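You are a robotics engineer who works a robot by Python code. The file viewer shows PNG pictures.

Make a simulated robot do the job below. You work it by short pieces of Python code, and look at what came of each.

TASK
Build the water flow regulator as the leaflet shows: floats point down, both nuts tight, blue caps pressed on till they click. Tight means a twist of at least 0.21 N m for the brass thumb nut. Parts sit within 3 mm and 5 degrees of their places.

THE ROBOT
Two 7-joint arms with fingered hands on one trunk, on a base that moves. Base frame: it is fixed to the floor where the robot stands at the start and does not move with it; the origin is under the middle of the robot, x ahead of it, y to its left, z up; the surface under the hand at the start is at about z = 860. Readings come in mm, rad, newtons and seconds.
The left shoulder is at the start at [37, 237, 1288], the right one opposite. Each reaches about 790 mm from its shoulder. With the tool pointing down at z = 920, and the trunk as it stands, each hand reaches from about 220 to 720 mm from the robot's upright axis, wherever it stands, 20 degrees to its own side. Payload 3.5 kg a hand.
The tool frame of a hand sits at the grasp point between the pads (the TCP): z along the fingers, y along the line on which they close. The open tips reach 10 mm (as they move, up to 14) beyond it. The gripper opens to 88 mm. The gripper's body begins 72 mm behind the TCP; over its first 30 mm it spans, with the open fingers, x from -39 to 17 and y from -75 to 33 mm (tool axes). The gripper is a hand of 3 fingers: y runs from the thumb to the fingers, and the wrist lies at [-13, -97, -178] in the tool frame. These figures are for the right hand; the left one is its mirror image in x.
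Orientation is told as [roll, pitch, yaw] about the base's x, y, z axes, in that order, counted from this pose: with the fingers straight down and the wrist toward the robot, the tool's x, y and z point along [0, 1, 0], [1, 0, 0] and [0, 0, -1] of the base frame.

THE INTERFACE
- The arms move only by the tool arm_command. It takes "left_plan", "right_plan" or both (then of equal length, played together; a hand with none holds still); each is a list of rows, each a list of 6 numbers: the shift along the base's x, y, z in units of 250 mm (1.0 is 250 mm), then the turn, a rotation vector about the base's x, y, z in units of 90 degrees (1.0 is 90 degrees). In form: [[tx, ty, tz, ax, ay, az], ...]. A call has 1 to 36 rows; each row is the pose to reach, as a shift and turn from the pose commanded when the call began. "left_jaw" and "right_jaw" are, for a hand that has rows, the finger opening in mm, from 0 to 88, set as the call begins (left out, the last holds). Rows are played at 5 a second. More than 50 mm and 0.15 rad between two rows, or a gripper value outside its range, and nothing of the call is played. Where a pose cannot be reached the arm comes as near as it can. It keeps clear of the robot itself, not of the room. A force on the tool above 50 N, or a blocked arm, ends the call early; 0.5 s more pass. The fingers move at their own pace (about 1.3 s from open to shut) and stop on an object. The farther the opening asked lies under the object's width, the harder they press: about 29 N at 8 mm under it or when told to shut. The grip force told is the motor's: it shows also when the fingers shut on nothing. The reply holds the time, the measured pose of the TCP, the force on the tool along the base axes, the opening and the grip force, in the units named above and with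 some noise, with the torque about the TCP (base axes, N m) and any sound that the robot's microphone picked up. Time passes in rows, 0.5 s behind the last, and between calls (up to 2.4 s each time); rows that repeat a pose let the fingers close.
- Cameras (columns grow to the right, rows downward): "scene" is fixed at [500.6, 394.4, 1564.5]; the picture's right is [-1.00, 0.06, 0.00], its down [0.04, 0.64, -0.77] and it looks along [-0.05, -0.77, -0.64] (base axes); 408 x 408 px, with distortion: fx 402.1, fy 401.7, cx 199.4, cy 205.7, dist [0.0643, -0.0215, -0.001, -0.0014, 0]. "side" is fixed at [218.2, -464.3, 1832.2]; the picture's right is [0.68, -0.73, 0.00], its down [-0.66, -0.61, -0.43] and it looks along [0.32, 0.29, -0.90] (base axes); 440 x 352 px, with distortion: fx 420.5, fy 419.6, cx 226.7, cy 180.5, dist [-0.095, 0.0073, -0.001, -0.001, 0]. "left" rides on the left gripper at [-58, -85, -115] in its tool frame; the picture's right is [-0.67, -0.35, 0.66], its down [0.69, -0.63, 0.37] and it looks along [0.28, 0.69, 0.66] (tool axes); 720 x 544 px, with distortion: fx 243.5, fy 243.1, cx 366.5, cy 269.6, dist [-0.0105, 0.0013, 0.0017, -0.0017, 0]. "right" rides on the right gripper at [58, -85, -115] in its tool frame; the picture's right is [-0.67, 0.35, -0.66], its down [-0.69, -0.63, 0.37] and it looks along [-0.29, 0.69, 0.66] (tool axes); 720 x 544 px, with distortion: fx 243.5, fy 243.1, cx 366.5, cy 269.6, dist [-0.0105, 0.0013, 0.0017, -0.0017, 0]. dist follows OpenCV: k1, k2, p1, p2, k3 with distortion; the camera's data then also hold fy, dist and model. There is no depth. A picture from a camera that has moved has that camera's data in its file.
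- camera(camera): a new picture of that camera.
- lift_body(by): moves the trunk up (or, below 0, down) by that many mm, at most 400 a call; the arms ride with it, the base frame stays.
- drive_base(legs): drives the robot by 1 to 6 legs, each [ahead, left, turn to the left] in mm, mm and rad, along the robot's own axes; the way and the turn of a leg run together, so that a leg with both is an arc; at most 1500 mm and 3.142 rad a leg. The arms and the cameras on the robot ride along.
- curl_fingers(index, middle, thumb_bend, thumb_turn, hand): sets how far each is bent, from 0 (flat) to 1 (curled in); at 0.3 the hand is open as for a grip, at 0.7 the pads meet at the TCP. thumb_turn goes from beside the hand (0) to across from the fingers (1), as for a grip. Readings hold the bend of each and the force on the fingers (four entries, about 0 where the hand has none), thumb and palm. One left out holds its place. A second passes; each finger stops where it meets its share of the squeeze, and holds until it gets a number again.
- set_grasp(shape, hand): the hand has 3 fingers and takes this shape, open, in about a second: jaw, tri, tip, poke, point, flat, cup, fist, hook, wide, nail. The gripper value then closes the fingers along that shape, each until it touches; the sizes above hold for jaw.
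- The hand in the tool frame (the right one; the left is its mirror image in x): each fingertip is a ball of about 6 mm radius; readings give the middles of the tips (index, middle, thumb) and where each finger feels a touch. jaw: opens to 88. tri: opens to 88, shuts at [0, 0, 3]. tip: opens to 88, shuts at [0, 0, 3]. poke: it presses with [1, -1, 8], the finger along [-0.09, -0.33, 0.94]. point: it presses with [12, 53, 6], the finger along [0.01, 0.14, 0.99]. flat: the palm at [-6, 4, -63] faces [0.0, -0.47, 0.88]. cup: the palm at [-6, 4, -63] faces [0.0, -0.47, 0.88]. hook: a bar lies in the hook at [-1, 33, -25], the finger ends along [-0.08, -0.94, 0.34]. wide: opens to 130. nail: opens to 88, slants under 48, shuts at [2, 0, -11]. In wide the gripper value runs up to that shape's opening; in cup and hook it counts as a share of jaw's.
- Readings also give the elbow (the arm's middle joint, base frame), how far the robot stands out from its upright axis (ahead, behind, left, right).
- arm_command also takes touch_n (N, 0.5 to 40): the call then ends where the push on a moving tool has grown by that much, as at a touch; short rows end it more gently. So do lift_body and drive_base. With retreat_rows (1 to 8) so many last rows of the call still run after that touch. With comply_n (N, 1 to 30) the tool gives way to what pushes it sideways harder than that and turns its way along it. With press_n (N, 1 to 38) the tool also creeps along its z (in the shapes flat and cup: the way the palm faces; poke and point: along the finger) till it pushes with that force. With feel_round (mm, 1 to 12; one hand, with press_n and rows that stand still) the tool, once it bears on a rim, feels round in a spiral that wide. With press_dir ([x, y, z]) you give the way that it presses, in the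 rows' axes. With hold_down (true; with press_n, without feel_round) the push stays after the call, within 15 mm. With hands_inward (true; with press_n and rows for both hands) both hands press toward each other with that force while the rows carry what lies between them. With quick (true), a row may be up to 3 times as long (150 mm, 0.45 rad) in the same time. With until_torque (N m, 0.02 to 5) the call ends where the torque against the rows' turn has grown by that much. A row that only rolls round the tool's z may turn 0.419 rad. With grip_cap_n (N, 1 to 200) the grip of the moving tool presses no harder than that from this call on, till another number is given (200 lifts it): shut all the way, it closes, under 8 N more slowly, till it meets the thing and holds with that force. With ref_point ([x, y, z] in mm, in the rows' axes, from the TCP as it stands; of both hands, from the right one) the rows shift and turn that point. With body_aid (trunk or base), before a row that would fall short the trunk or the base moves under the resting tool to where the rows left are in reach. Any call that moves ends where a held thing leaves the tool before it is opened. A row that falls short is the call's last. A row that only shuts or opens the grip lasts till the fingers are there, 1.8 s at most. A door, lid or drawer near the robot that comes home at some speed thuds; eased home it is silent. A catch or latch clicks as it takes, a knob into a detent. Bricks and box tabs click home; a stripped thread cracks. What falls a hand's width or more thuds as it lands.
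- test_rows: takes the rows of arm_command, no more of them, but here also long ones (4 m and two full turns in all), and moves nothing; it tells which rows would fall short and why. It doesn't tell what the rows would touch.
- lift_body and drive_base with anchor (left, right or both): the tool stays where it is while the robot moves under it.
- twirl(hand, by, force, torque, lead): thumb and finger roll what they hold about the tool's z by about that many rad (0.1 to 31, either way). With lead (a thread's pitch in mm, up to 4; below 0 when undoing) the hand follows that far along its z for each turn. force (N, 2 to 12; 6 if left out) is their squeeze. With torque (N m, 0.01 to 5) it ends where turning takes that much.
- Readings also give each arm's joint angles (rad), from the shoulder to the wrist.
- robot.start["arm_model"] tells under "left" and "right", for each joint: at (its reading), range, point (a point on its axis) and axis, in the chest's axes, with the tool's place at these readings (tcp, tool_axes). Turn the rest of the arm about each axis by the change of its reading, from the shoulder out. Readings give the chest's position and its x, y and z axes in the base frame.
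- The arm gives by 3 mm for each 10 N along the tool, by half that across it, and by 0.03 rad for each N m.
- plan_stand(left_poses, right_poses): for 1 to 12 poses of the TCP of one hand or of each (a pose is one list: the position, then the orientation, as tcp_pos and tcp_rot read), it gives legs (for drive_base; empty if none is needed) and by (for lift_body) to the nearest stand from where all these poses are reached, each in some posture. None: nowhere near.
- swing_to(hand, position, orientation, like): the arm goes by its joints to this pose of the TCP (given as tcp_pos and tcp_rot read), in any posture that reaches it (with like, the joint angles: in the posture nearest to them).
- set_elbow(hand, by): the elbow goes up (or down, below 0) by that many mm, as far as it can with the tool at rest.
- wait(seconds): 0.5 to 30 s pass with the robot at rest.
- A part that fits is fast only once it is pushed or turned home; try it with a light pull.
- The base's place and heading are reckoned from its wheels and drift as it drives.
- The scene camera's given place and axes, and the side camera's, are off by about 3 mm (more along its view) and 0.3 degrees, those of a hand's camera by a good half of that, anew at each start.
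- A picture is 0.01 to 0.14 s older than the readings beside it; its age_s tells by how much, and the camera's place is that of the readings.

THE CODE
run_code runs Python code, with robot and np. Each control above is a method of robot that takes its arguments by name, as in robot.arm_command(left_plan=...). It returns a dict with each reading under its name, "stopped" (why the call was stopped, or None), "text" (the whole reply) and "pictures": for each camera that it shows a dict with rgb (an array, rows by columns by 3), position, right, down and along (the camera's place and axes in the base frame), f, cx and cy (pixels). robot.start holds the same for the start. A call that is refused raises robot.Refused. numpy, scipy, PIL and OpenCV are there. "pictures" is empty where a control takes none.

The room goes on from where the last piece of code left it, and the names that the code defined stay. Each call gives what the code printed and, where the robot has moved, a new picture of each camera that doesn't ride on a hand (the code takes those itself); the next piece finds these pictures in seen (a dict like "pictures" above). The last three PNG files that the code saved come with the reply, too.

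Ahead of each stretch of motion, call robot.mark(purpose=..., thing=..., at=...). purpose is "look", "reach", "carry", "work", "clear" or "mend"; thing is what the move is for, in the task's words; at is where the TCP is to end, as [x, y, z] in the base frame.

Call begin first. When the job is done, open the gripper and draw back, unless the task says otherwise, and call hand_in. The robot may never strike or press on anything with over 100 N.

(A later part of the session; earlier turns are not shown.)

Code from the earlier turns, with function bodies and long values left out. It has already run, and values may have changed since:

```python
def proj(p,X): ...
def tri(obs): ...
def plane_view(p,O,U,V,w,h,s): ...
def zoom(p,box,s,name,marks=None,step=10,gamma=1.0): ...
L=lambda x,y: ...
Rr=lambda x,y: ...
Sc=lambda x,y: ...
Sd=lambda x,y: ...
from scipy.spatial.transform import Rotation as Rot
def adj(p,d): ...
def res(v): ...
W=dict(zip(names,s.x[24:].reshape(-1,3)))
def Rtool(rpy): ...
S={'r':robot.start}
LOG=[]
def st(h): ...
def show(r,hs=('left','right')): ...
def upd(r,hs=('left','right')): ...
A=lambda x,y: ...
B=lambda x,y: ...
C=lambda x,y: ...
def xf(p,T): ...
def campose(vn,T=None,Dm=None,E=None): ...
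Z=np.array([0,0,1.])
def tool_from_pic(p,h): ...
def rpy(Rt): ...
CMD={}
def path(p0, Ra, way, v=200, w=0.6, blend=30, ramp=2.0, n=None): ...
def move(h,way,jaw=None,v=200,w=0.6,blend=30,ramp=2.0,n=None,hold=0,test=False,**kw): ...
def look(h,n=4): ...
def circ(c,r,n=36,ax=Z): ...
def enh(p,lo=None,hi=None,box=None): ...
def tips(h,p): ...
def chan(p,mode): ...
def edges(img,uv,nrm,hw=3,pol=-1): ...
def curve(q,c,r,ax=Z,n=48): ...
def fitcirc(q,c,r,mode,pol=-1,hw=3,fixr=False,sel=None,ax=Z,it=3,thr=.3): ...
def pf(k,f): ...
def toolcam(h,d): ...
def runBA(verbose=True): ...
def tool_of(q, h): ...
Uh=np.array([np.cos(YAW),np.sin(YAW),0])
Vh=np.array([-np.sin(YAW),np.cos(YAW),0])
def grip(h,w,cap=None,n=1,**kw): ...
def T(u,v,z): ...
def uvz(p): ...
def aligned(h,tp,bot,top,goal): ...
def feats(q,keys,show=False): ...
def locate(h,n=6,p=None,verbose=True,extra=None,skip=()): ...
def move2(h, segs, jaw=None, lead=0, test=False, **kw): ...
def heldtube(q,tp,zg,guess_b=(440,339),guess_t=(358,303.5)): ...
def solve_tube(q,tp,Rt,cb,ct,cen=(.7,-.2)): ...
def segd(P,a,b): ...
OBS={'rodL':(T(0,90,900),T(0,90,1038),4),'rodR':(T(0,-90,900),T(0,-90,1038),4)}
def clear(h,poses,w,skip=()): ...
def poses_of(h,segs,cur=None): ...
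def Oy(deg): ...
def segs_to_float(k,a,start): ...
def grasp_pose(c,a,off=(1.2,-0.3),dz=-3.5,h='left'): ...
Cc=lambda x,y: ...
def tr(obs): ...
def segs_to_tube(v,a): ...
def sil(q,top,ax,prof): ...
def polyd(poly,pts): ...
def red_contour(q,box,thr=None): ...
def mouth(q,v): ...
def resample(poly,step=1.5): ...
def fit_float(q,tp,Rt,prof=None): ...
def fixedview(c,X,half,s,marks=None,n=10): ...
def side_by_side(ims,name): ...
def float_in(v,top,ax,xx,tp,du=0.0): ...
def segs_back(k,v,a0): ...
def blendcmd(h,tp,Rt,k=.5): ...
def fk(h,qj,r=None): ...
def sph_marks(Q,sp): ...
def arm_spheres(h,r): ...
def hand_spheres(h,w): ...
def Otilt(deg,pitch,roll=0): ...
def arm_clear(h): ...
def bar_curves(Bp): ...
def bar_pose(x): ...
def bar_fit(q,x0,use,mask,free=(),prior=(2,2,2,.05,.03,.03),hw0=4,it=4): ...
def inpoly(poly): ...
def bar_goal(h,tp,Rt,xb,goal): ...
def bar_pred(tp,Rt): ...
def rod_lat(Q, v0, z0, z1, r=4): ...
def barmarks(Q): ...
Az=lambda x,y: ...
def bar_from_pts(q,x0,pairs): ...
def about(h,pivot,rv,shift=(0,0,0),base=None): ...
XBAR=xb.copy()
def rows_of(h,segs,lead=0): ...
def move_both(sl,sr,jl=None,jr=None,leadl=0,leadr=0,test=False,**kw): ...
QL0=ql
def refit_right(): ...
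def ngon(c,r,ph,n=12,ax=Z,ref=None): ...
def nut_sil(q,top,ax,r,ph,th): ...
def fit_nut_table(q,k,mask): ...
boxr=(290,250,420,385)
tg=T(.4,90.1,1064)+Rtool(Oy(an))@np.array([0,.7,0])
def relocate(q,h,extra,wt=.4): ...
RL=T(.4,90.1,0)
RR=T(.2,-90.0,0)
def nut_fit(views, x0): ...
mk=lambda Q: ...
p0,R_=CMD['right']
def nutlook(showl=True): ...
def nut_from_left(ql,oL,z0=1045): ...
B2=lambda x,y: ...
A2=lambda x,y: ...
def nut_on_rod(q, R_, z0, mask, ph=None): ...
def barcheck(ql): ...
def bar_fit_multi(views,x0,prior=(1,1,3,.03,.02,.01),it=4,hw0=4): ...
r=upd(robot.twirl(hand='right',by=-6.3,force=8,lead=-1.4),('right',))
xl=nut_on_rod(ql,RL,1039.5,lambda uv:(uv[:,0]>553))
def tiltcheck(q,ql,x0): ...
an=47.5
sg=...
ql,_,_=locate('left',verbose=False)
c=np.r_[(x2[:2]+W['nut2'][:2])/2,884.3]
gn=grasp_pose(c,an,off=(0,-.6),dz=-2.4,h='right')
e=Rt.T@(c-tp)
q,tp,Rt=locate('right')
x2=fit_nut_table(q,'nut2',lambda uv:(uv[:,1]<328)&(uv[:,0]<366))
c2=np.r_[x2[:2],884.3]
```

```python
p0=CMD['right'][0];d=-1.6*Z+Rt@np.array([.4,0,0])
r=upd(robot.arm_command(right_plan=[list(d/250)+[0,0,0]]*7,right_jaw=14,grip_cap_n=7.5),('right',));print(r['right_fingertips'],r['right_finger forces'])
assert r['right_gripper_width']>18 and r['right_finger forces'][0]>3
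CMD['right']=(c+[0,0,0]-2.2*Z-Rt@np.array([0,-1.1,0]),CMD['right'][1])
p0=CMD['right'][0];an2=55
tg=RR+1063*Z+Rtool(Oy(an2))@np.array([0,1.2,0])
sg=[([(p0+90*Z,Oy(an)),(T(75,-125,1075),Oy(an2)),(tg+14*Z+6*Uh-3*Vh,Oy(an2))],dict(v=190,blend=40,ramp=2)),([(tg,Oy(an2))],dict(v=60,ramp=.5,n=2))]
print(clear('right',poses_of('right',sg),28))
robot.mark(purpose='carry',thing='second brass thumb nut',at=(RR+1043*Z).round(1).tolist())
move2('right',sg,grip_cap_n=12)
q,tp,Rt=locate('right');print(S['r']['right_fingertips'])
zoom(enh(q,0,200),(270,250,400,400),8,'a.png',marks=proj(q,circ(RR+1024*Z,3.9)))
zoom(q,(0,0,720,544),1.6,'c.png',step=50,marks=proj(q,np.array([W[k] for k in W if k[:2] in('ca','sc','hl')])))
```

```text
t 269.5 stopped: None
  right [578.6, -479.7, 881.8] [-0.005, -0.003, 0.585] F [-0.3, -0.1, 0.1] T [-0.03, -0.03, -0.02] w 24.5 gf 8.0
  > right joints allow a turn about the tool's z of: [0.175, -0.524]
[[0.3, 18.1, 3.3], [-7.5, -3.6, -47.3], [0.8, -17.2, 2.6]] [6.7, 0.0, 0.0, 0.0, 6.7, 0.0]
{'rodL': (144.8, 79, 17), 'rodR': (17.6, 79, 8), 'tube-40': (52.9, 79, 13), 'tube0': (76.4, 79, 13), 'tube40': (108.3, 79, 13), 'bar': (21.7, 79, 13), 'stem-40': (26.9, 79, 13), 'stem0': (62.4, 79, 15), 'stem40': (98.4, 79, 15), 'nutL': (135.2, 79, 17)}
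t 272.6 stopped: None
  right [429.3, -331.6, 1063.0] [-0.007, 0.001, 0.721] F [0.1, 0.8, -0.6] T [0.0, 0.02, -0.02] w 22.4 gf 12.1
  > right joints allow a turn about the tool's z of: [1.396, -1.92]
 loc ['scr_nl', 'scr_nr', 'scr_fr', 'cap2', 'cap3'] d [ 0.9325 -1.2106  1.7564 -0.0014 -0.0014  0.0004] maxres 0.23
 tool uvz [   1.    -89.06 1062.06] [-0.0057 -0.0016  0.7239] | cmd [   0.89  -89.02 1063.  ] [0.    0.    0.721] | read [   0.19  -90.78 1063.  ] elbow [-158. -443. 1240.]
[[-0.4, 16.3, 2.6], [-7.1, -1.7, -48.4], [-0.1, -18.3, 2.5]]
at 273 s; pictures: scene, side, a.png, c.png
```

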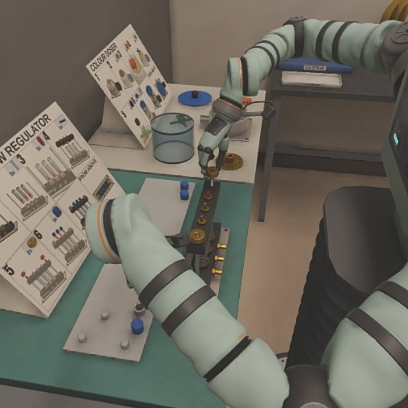

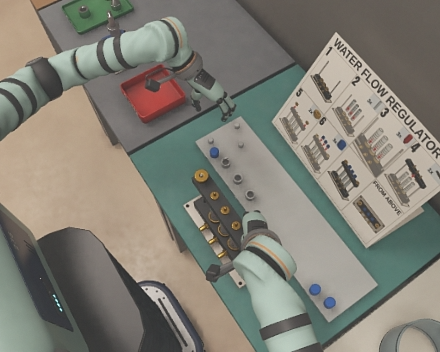

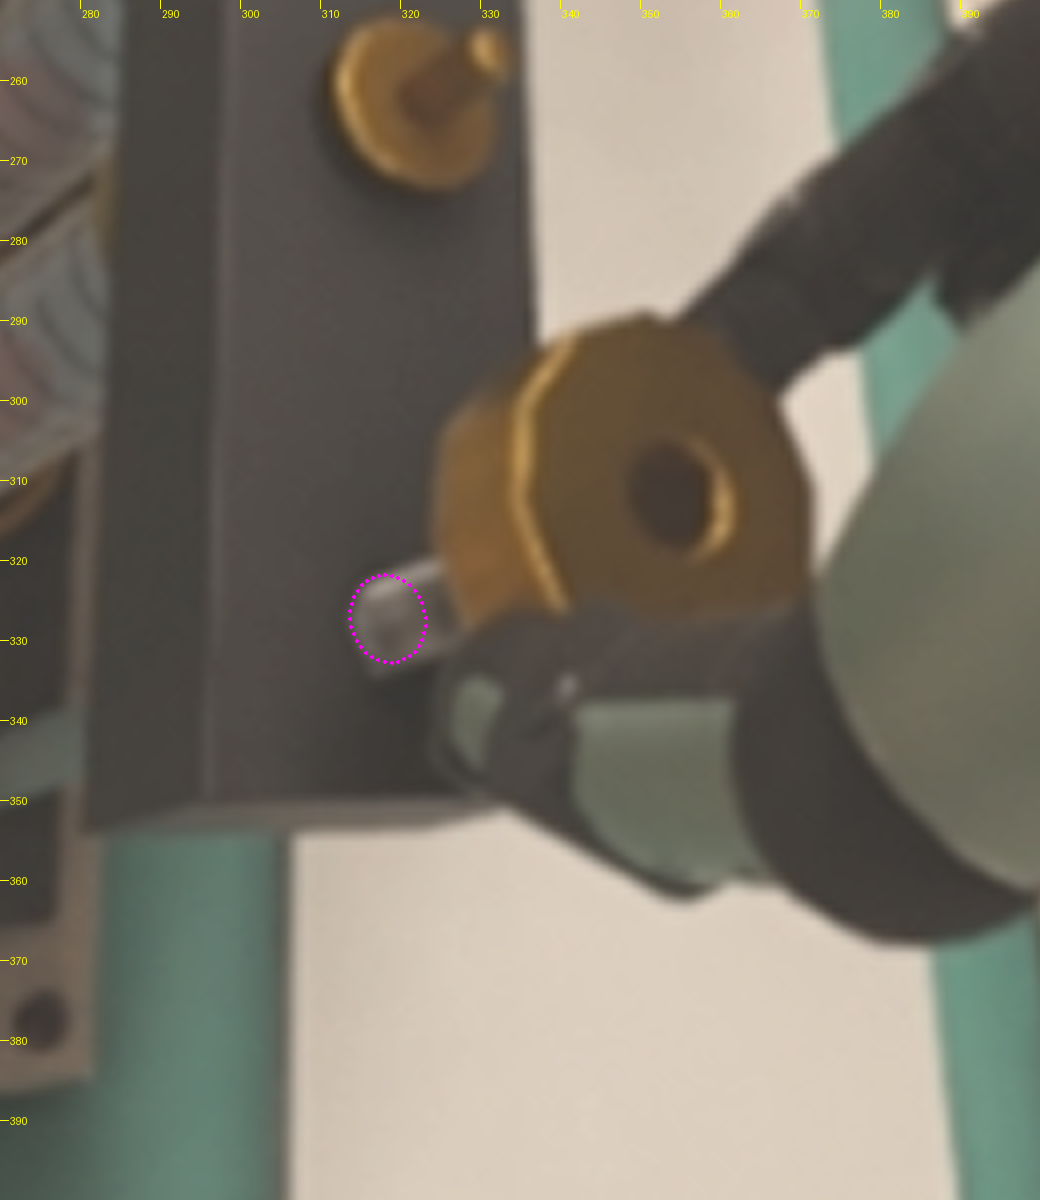

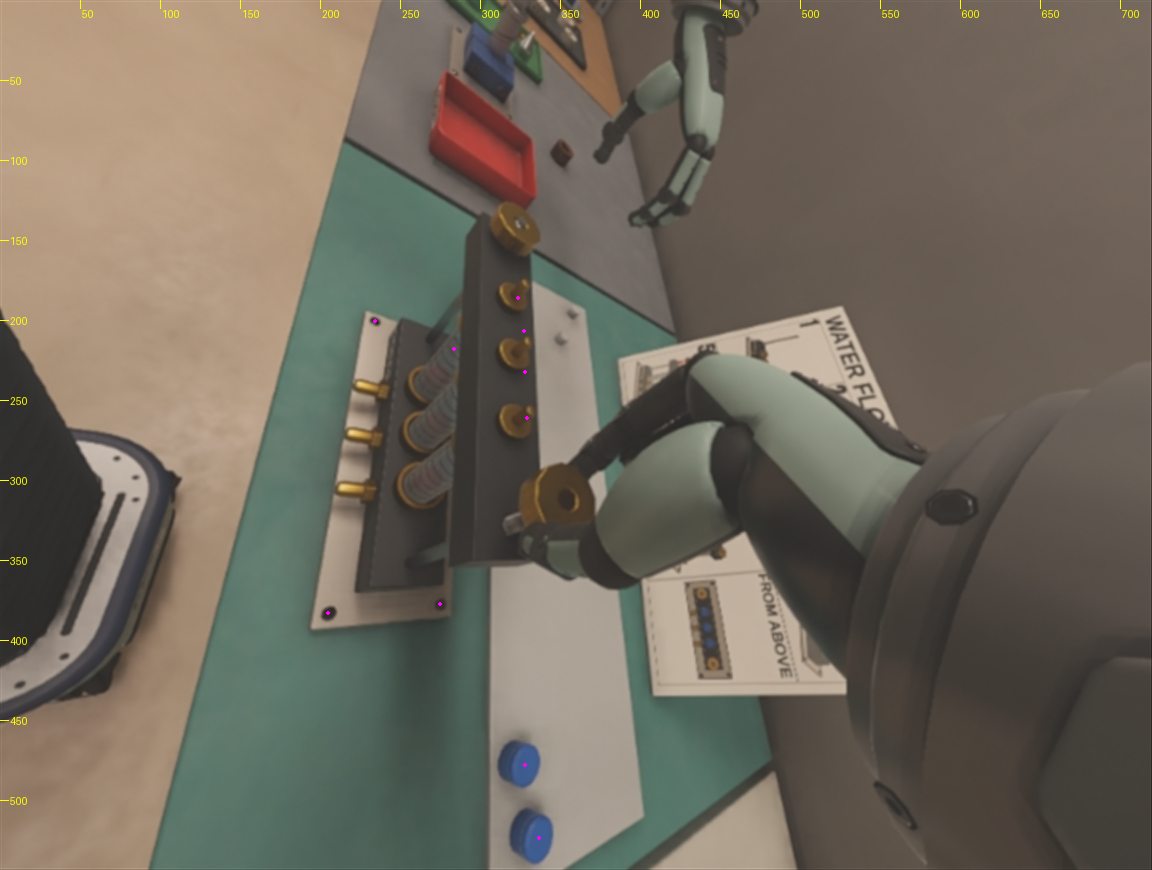

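```python
A3=lambda x,y:(270+x/8,250+y/8)
oR=dict(top=[A3(525,407),A3(520,508),A3(563,606),A3(569,338)],edge=[A3(645,310),A3(781,396),A3(814,490),A3(814,570)],bot=[A3(441,437),A3(432,535),A3(487,367)],hole=A3(681,497))
top,ax,xn=nut_fit([(q,oR)],np.r_[uvz(tp+2.7*Z),0,0,np.radians(10)]);print('in tool',Rt.T@(top-tp),Rt.T@ax)
print('rod lateral',rod_lat(q,-90,1025,1033,r=3.9))
xt,mks=bar_fit_multi([(q,('neartop','nearbot','far','dL','dM','dR','endR','vR'),lambda uv:(uv[:,1]<285)|(uv[:,0]<310))],np.array([.6,0,1024,0,0,0]),prior=(1,1,2,.02,.01,.01))
mk=proj(q,np.vstack([ngon(top,14.75,xn[5],ax=ax),ngon(top-10.2*ax,14.75,xn[5],ax=ax),circ(top,4.3,16,ax),circ(RR+1024*Z,3.9,16)]))
side_by_side([zoom(enh(q,0,150),(300,280,385,350),9,None,marks=mk),fixedview('scene',RR+1055*Z,20,16,lambda Q:proj(Q,np.vstack([ngon(top,14.75,xn[5],ax=ax),ngon(top-10.2*ax,14.75,xn[5],ax=ax),circ(RR+1042*Z,3.5,8)])))[1]],'a.png')
```

```text
nut top [  -1.53  -89.77 1067.12] tilt deg [ 0.7 -1.2] bottom [  -1.75  -89.4  1049.82] rms 0.42
in tool [ 1.6413 -2.0197 -5.0679] [-0.0282 -0.0091 -0.9996]
rod lateral (array([-0.3611,  0.9325]), np.float64(-0.44855142113928315), np.float64(4.041934997151142))
bar [   0.31   -1.12 1024.71] [-0.06 -0.48 -0.12] left hole [   0.5   88.9 1024.6] right hole [   0.1  -91.1 1024.8]
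at 273 s; pictures: a.png
```

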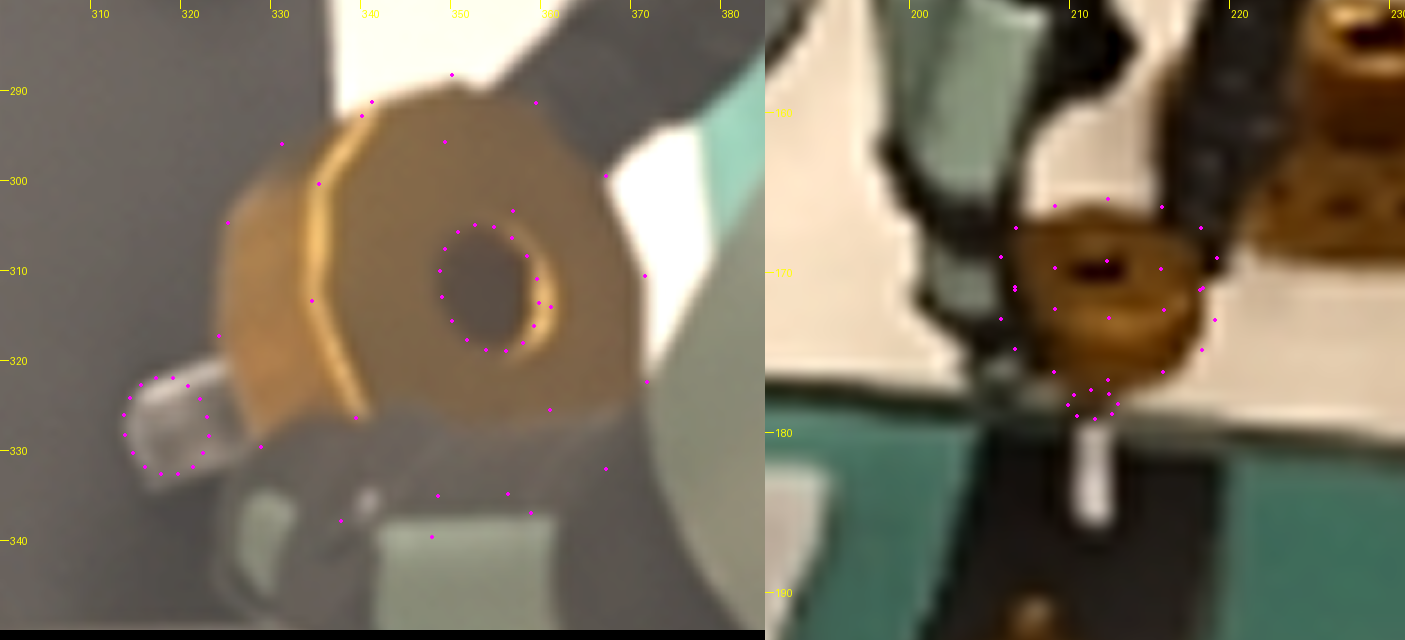

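```python
p0,R_=CMD['right'];o=rpy(Rot.from_rotvec([.005,0.002,0]).as_matrix()@R_);d=-1.3*Vh+0.3*Uh
r=move('right',[(p0+d-3*Z,o),(p0+d-20*Z,o)],v=14,blend=1,ramp=.5,touch_n=2)
q,tp,Rt=locate('right');print(S['r']['right_fingertips'])
zoom(enh(q,0,170),(290,270,400,380),8,'a.png')
xr=nut_on_rod(q,RR,1045,lambda uv:(uv[:,1]<324))
```

```text
t 274.6 stopped: stopped in row 8 (right hand): the force on the tool changed by as much as was asked; the commanded pose now lies on the row's line, as far along as the tool got
  right [429.4, -333.5, 1048.4] [0.003, -0.005, 0.72] F [1.0, -0.4, -0.7] T [-0.02, 0.0, 0.02] w 22.3 gf 12.7
  > right joints allow a turn about the tool's z of: [1.396, -2.094]
  > stopped in row 8 (right hand): the force on the tool changed by as much as was asked; the commanded pose now lies on the row's line, as far along as the tool got
  CMD reset to [ 428.5 -331.8 1046.9]
 loc ['scr_nl', 'scr_nr', 'scr_fr', 'cap2'] d [ 1.0291 -0.0444  0.9175 -0.0011 -0.0007  0.0015] maxres 0.26
 tool uvz [   0.87  -90.71 1047.07] [ 0.0004 -0.0059  0.7219] | cmd [  -0.57  -91.15 1046.86] [ 0.0051 -0.0018  0.721 ] | read [   0.74  -92.6  1048.4 ] elbow [-159. -446. 1234.]
[[-0.4, 16.3, 2.6], [-7.1, -1.7, -48.4], [-0.3, -16.3, 3.7]]
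nut z 1049.17 off [ 0.03 -0.23] phase 9.2 cost 0.21
at 275 s; pictures: scene, side, a.png
```

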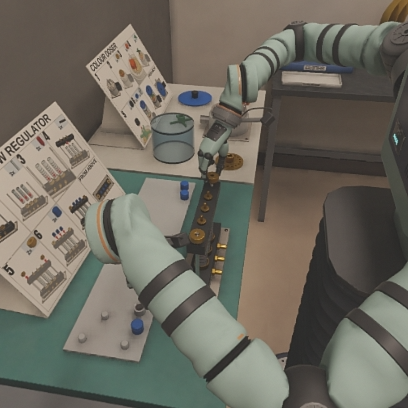

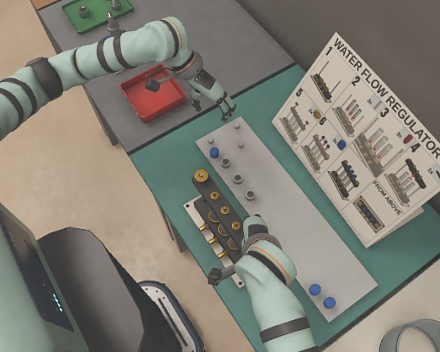

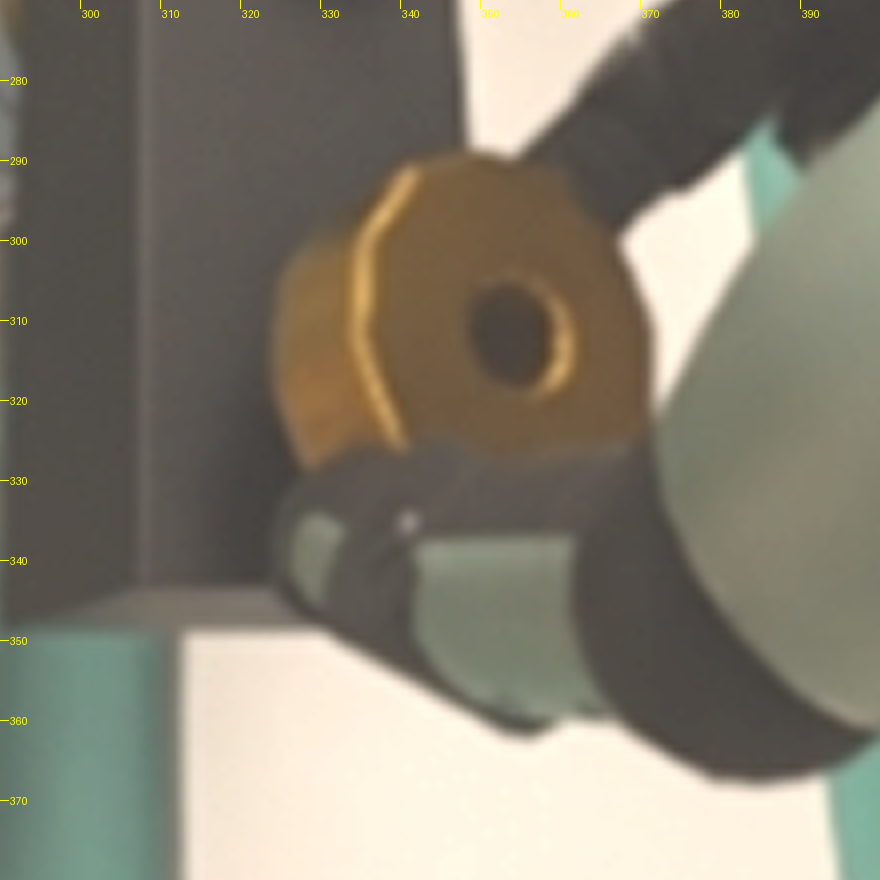

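```python
q,tp,Rt=locate('right')
print(uvz(tp), rpy(Rt))
CMD['right']=(tp,Rt)
try:
    print(nut_on_rod(q,RR,1049,lambda uv: uv[:,1]<324))
except Exception as e:
    print('err',e)
from PIL import Image
Image.fromarray(q['rgb']).resize((1440,1088),Image.LANCZOS).save('r.png')
ql,tpl,Rtl=locate('left')
Image.fromarray(ql['rgb']).resize((1440,1088),Image.LANCZOS).save('l.png')
```

```text
loc ['scr_nl', 'scr_nr', 'scr_fr', 'cap2'] d [ 1.0272 -0.0288  0.9316 -0.001  -0.0007  0.0015] maxres 0.25
 tool uvz [   0.88  -90.72 1047.06] [ 0.0004 -0.006   0.7218] | cmd [  -0.57  -91.15 1046.86] [ 0.0051 -0.0018  0.721 ] | read [   0.74  -92.6  1048.4 ] elbow [-159. -446. 1234.]
[   0.8817  -90.7203 1047.0564] [ 0.0004 -0.006   0.7218]
nut z 1049.31 off [ 0.03 -0.31] phase 12.0 cost 0.31
[   0.025    -0.3139 1049.3057    0.2086]
 loc ['scr_nl', 'scr_fl', 'scr_fr', 'cap1'] d [-0.2645  0.1882 -0.5325 -0.0012 -0.0005 -0.0017] maxres 0.34
 tool uvz [ 100.96  207.39 1052.82] [-0.0011  0.0068 -1.1946] | cmd [  99.  205. 1055.] [ 0.      0.     -1.1988] | read [ 101.57  204.6  1051.2 ] elbow [-185.  427. 1139.]
at 275 s; pictures: r.png, l.png
```

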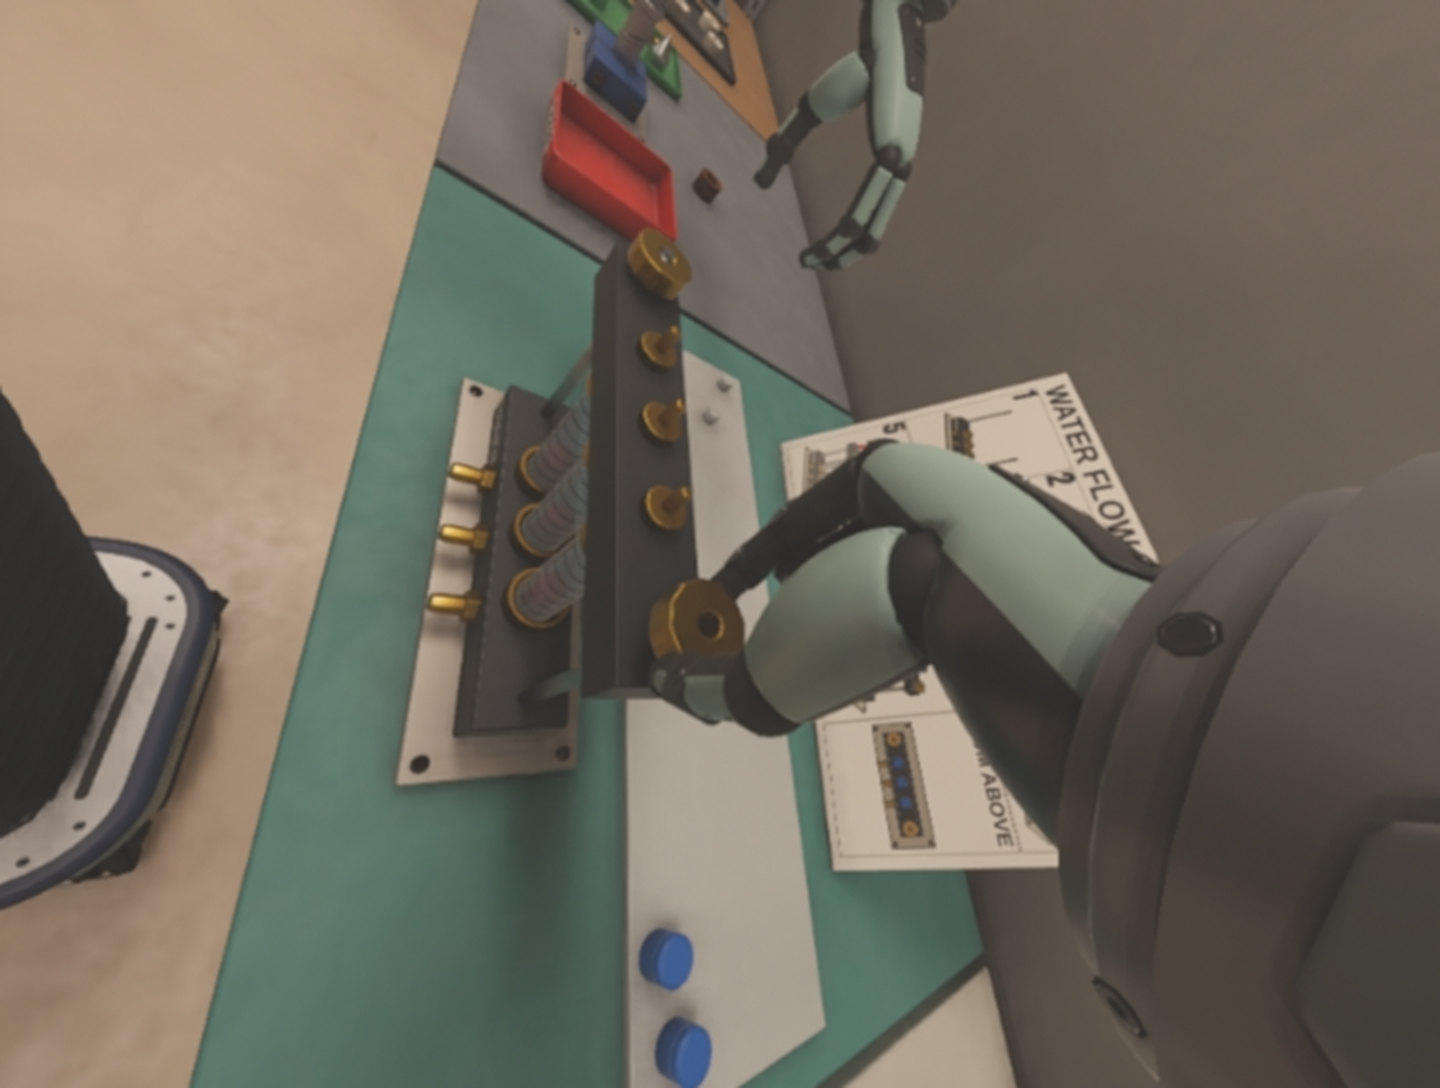

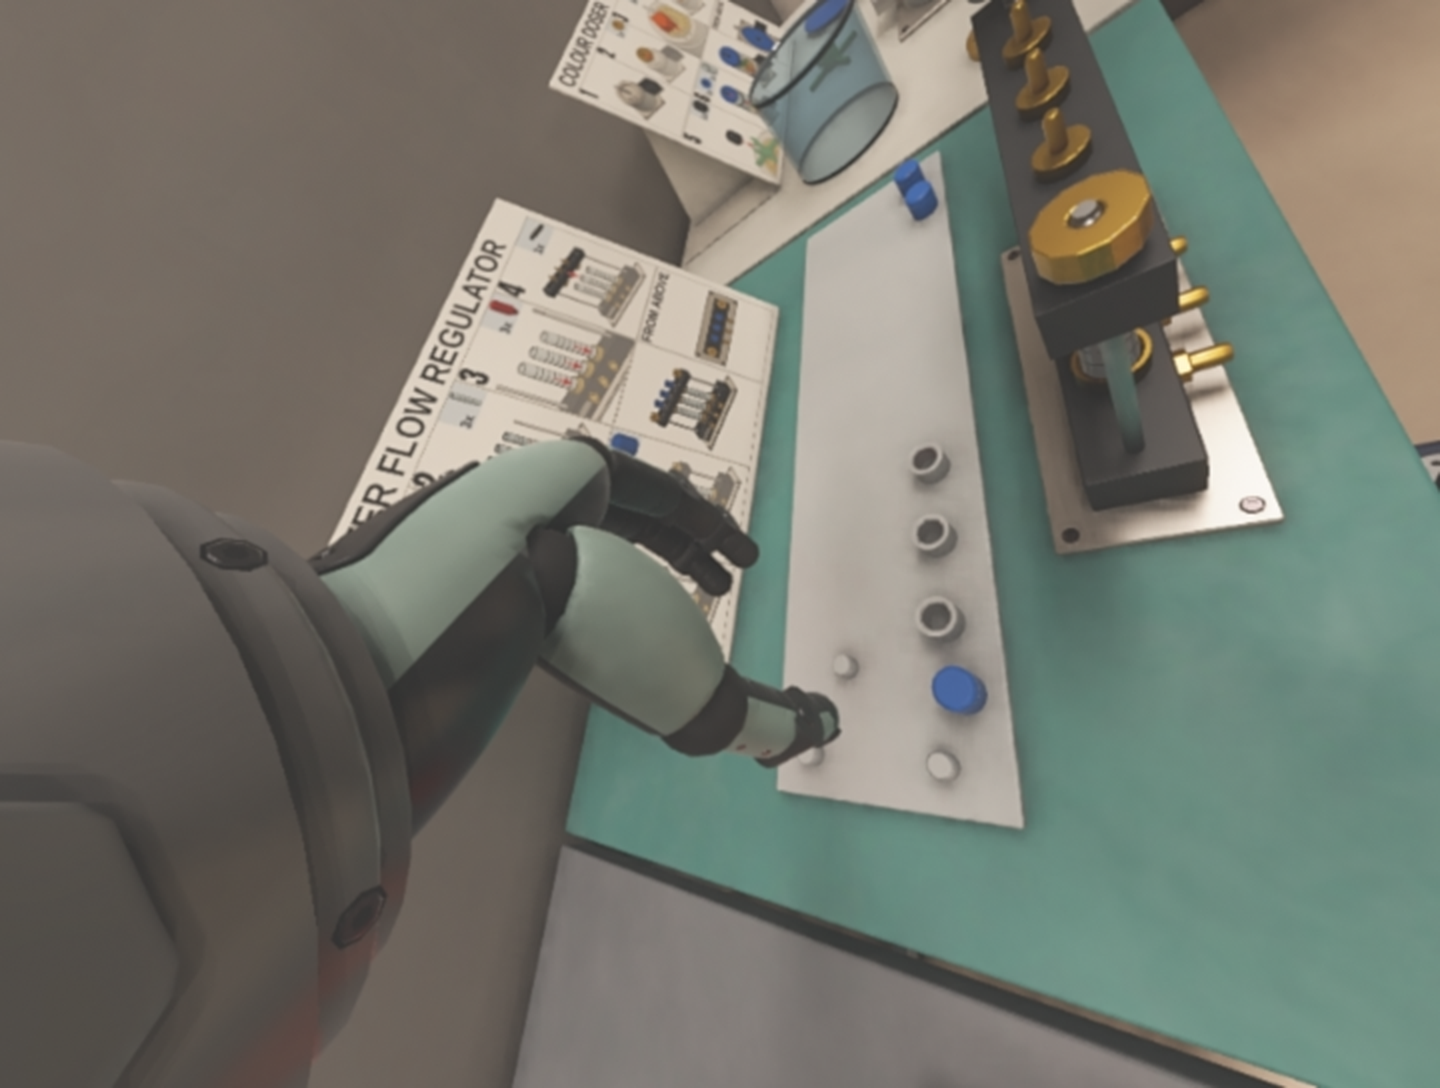

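```python
goal=CMD['right'][0]+np.array([0,0,-4.5])
robot.mark(purpose='carry',thing='second brass thumb nut',at=goal.tolist())
rows=[[0,0,-d/250,0,0,0] for d in (1.5,3.0,4.5)]
r=robot.arm_command(right_plan=rows,touch_n=4)
S['r']=r
print(r['stopped'], r['right_ft_force'], r['right_ft_torque'], r['right_tcp_pos'])
print([l for l in r['text'].split('\n') if 'heard' in l or 'stopp' in l])
q,tp,Rt=locate('right')
CMD['right']=(tp,Rt)
print(nut_on_rod(q,RR,1045,lambda uv: uv[:,1]<324))
zoom(q,(290,240,410,370),7,'z.png')
```

```text
None [-0.7, 0.3, 0.2] [0.02, 0.01, -0.02] [430.5, -334.1, 1043.9]
[]
 loc ['scr_nl', 'scr_nr', 'scr_fr', 'cap2'] d [ 0.3928  0.6404  2.1053 -0.0001 -0.0003  0.0023] maxres 0.27
 tool uvz [   1.53  -90.62 1043.21] [ 0.0007 -0.006   0.7226] | cmd [   0.88  -90.72 1047.06] [ 0.0004 -0.006   0.7218] | read [   1.95  -92.92 1043.9 ] elbow [-160. -445. 1228.]
nut z 1046.16 off [ 0.03 -0.48] phase 7.8 cost 0.28
[   0.0334   -0.4785 1046.1575    0.1354]
at 276 s; pictures: scene, side, z.png
```

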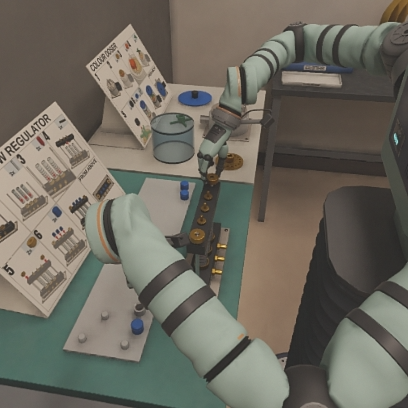

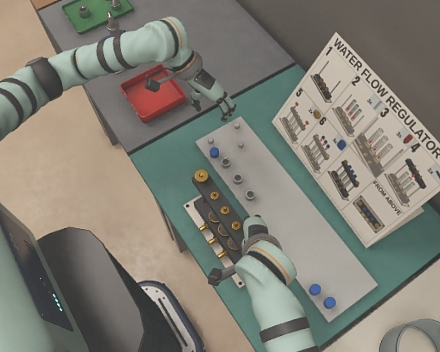

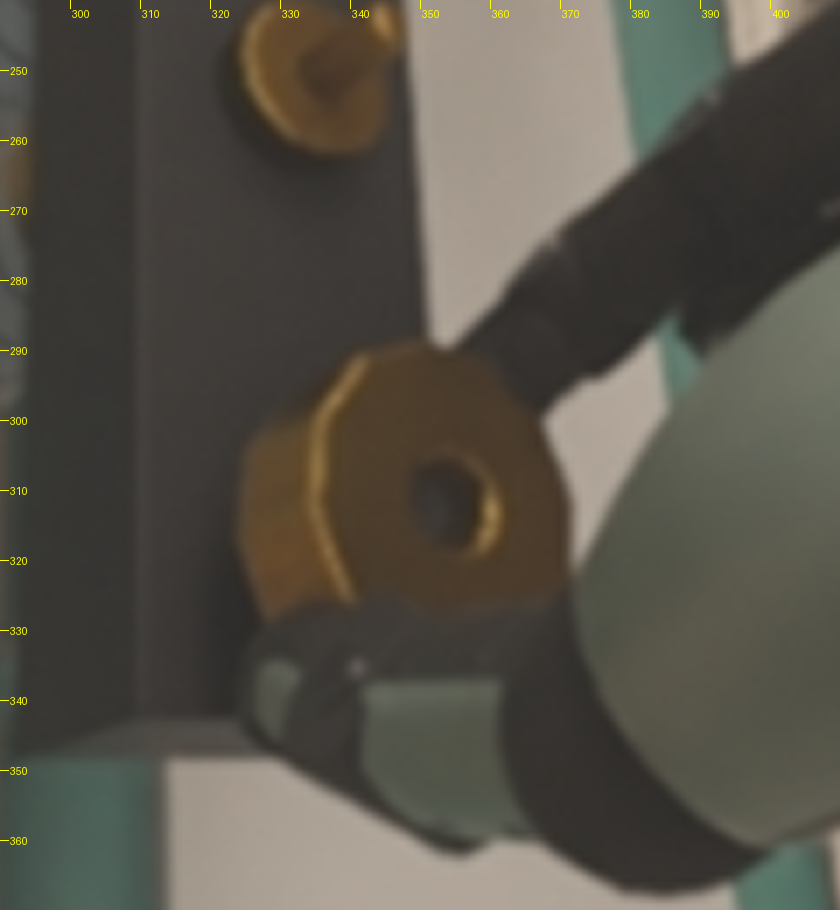

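```python
robot.mark(purpose='work',thing='second brass thumb nut',at=(CMD['right'][0]+np.array([0,0,-4.3])).tolist())
r=robot.twirl(hand='right',by=19.0,force=8,torque=0.28,lead=1.4)
S['r']=r
print('\n'.join(l for l in r['text'].split('\n') if not l.startswith('left') and 'chest' not in l))
q,tp,Rt=locate('right')
CMD['right']=(tp,Rt)
print(nut_on_rod(q,RR,1041,lambda uv: uv[:,1]<324))
zoom(q,(290,240,410,370),7,'z.png')
```

```text
time: 333.0
right_tcp_pos: [429.4, -333.5, 1039.1]
right_tcp_rot: [0.003, -0.005, 0.72]
right_ft_force: [0.0, 0.5, -0.2]
right_ft_torque: [0.03, 0.01, 0.01]
right_gripper_width: 25.5
right_gripper_force: 0.0
right_shape: tip
right_bend: [0.57, 0.95, 0.63, 1.0]
right_finger forces: [0.1, 0.0, 0.0, 0.0, 0.0, 0.1]
right_fingertips: [[7.8, 19.7, 3.2], [-7.0, -2.0, -43.0], [-6.9, -20.2, 2.7]]
right_joint angles: [1.042, 1.038, -1.089, 2.129, 1.424, -1.105, 0.681]
right_elbow: [189.2, -638.7, 1225.1]
trunk travel left (down, up): [-350.0, 104.0]
robot x, y, heading: [50.5, -144.7, -0.241]
stands out: [555.0, 256.0, 504.0, 509.0]
fingers rolled: 19.042
strokes: 29
 loc ['scr_nl', 'scr_nr', 'scr_fr', 'cap2'] d [ 0.6498 -0.2941  1.8693 -0.0005 -0.0009  0.0013] maxres 0.18
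 tool uvz [   1.61  -91.37 1038.89] [ 0.0025 -0.0073  0.7231] | cmd [   1.53  -90.62 1043.21] [ 0.0007 -0.006   0.7226] | read [   0.74  -92.6  1039.1 ] elbow [-160. -446. 1225.]
nut z 1039.41 off [ 0.31 -0.12] phase 17.5 cost 0.26
[   0.3083   -0.1175 1039.4111    0.3057]
at 333 s; pictures: scene, side, z.png
```

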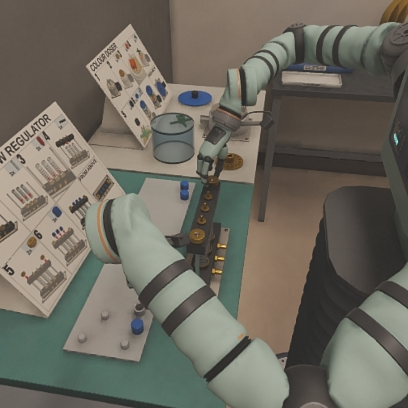

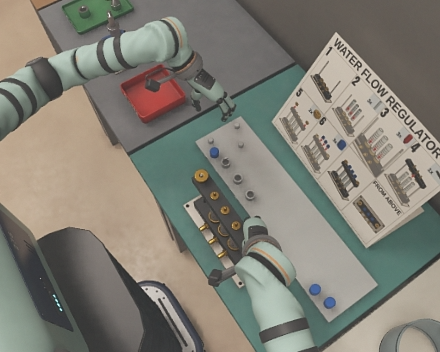

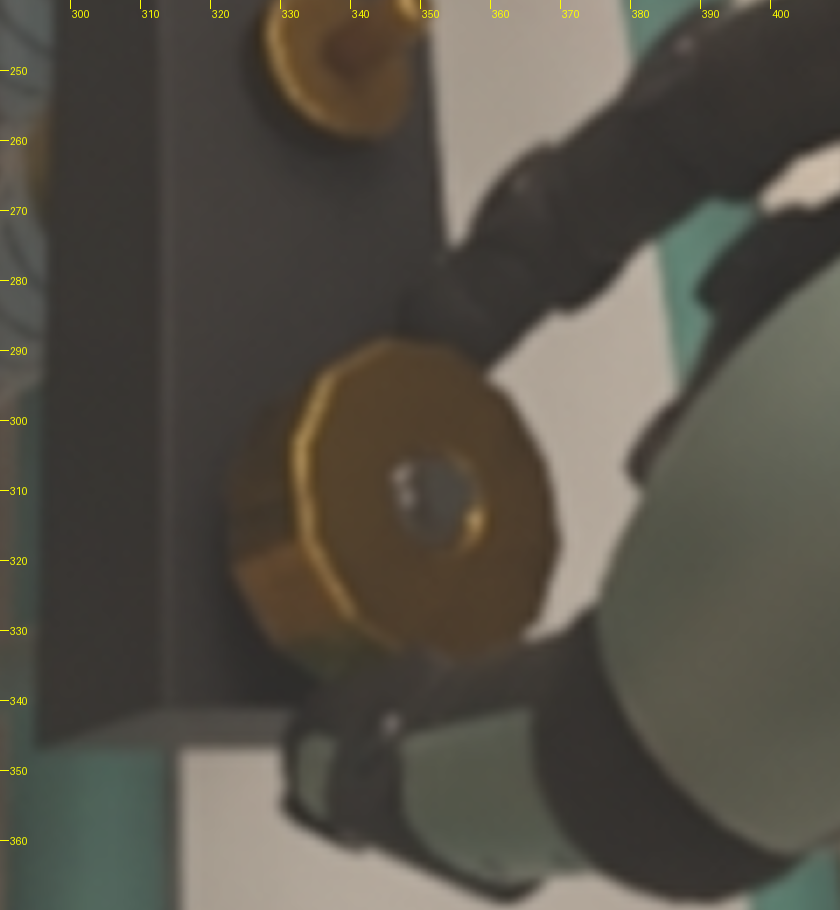

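```python
print(r['text'][-400:])
ql,tpl,Rtl=locate('left')
print(nut_on_rod(ql,RL,1040,lambda uv: uv[:,0]>553))
import inspect
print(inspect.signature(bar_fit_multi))
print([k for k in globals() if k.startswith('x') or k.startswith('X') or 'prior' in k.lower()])
a=zoom(enh(ql,0,200),(470,0,630,200),5,'z1.png')
zoom(enh(q,0,200),(270,100,410,370),4,'z2.png')
```

```text
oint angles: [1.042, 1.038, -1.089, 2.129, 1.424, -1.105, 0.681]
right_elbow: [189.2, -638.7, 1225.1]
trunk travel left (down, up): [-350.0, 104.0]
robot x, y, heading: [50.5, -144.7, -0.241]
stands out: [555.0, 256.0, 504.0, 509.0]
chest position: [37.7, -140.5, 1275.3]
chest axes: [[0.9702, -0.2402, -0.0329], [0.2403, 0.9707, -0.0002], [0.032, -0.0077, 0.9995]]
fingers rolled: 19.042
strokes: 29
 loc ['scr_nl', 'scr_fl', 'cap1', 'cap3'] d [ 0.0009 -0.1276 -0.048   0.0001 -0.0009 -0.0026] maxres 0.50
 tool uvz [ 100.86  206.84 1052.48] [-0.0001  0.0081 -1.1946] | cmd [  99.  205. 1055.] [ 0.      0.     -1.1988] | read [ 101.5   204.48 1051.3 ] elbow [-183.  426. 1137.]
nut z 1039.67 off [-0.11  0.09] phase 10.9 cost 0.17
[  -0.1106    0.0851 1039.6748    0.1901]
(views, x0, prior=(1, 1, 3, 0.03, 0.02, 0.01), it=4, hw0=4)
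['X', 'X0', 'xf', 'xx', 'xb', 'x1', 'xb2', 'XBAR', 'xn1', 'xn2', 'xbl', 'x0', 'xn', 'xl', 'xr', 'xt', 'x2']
at 333 s; pictures: z1.png, z2.png
```

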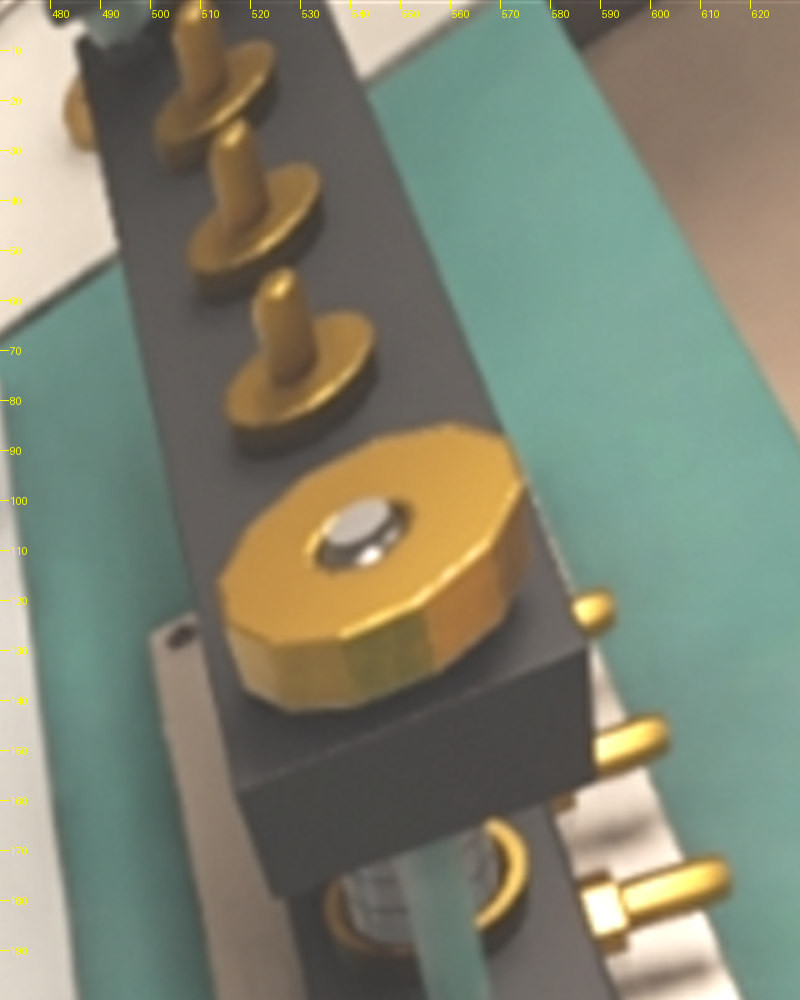

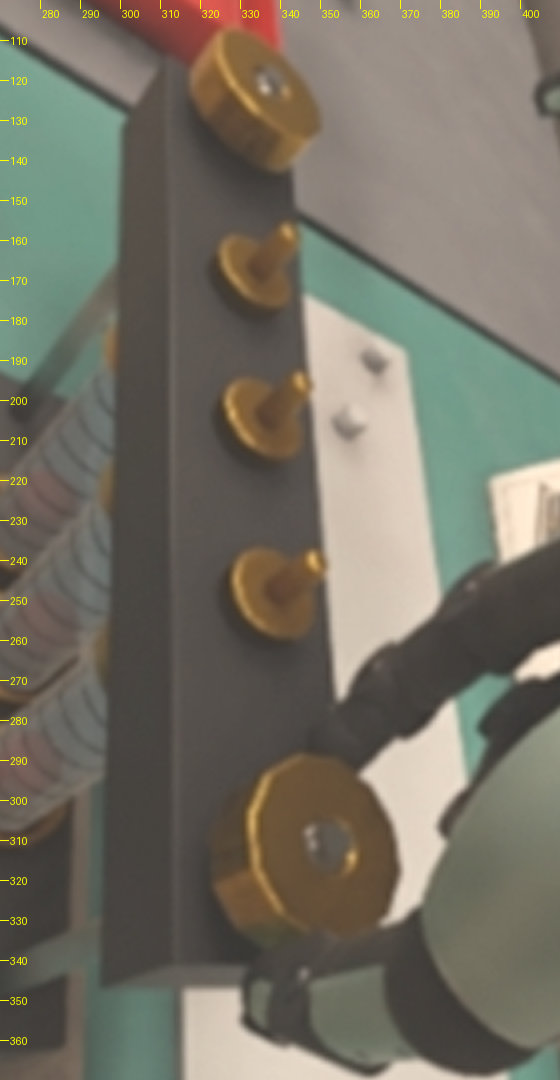

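```python
print(xl,xr,xt,x2,XBAR)
vl=(ql,('endL','vL','endLbot','vLf','far','neartop','dL','dM'),lambda uv:(uv[:,1]>142)|(uv[:,1]<84)|(uv[:,0]>578)|(uv[:,0]<512))
vr=(q,('neartop','nearbot','far','dL','dM','dR','endR','vR'),lambda uv:(uv[:,1]<270)|(uv[:,0]<320))
for vs in ([vl],[vr],[vl,vr]):
    try:
        print(bar_fit_multi(vs,xr))
    except Exception as e:
        print('err',e)
```

```text
[   0.0147   -0.0005 1039.5058    0.2727] [   0.034    -0.2318 1049.1696    0.6844] [   0.311    -1.1214 1024.7104   -0.001    -0.0084   -0.0021] [ 577.2692 -479.7893   15.3147    0.5759    9.6652] [   0.3822   -0.3811 1024.0209    0.0001   -0.0022   -0.0058]
err Expected `rot_vec` to have shape (3,) or (N, 3), got (1,)
err Expected `rot_vec` to have shape (3,) or (N, 3), got (1,)
err Expected `rot_vec` to have shape (3,) or (N, 3), got (1,)
at 333 s; pictures: none, as the robot has not moved
```

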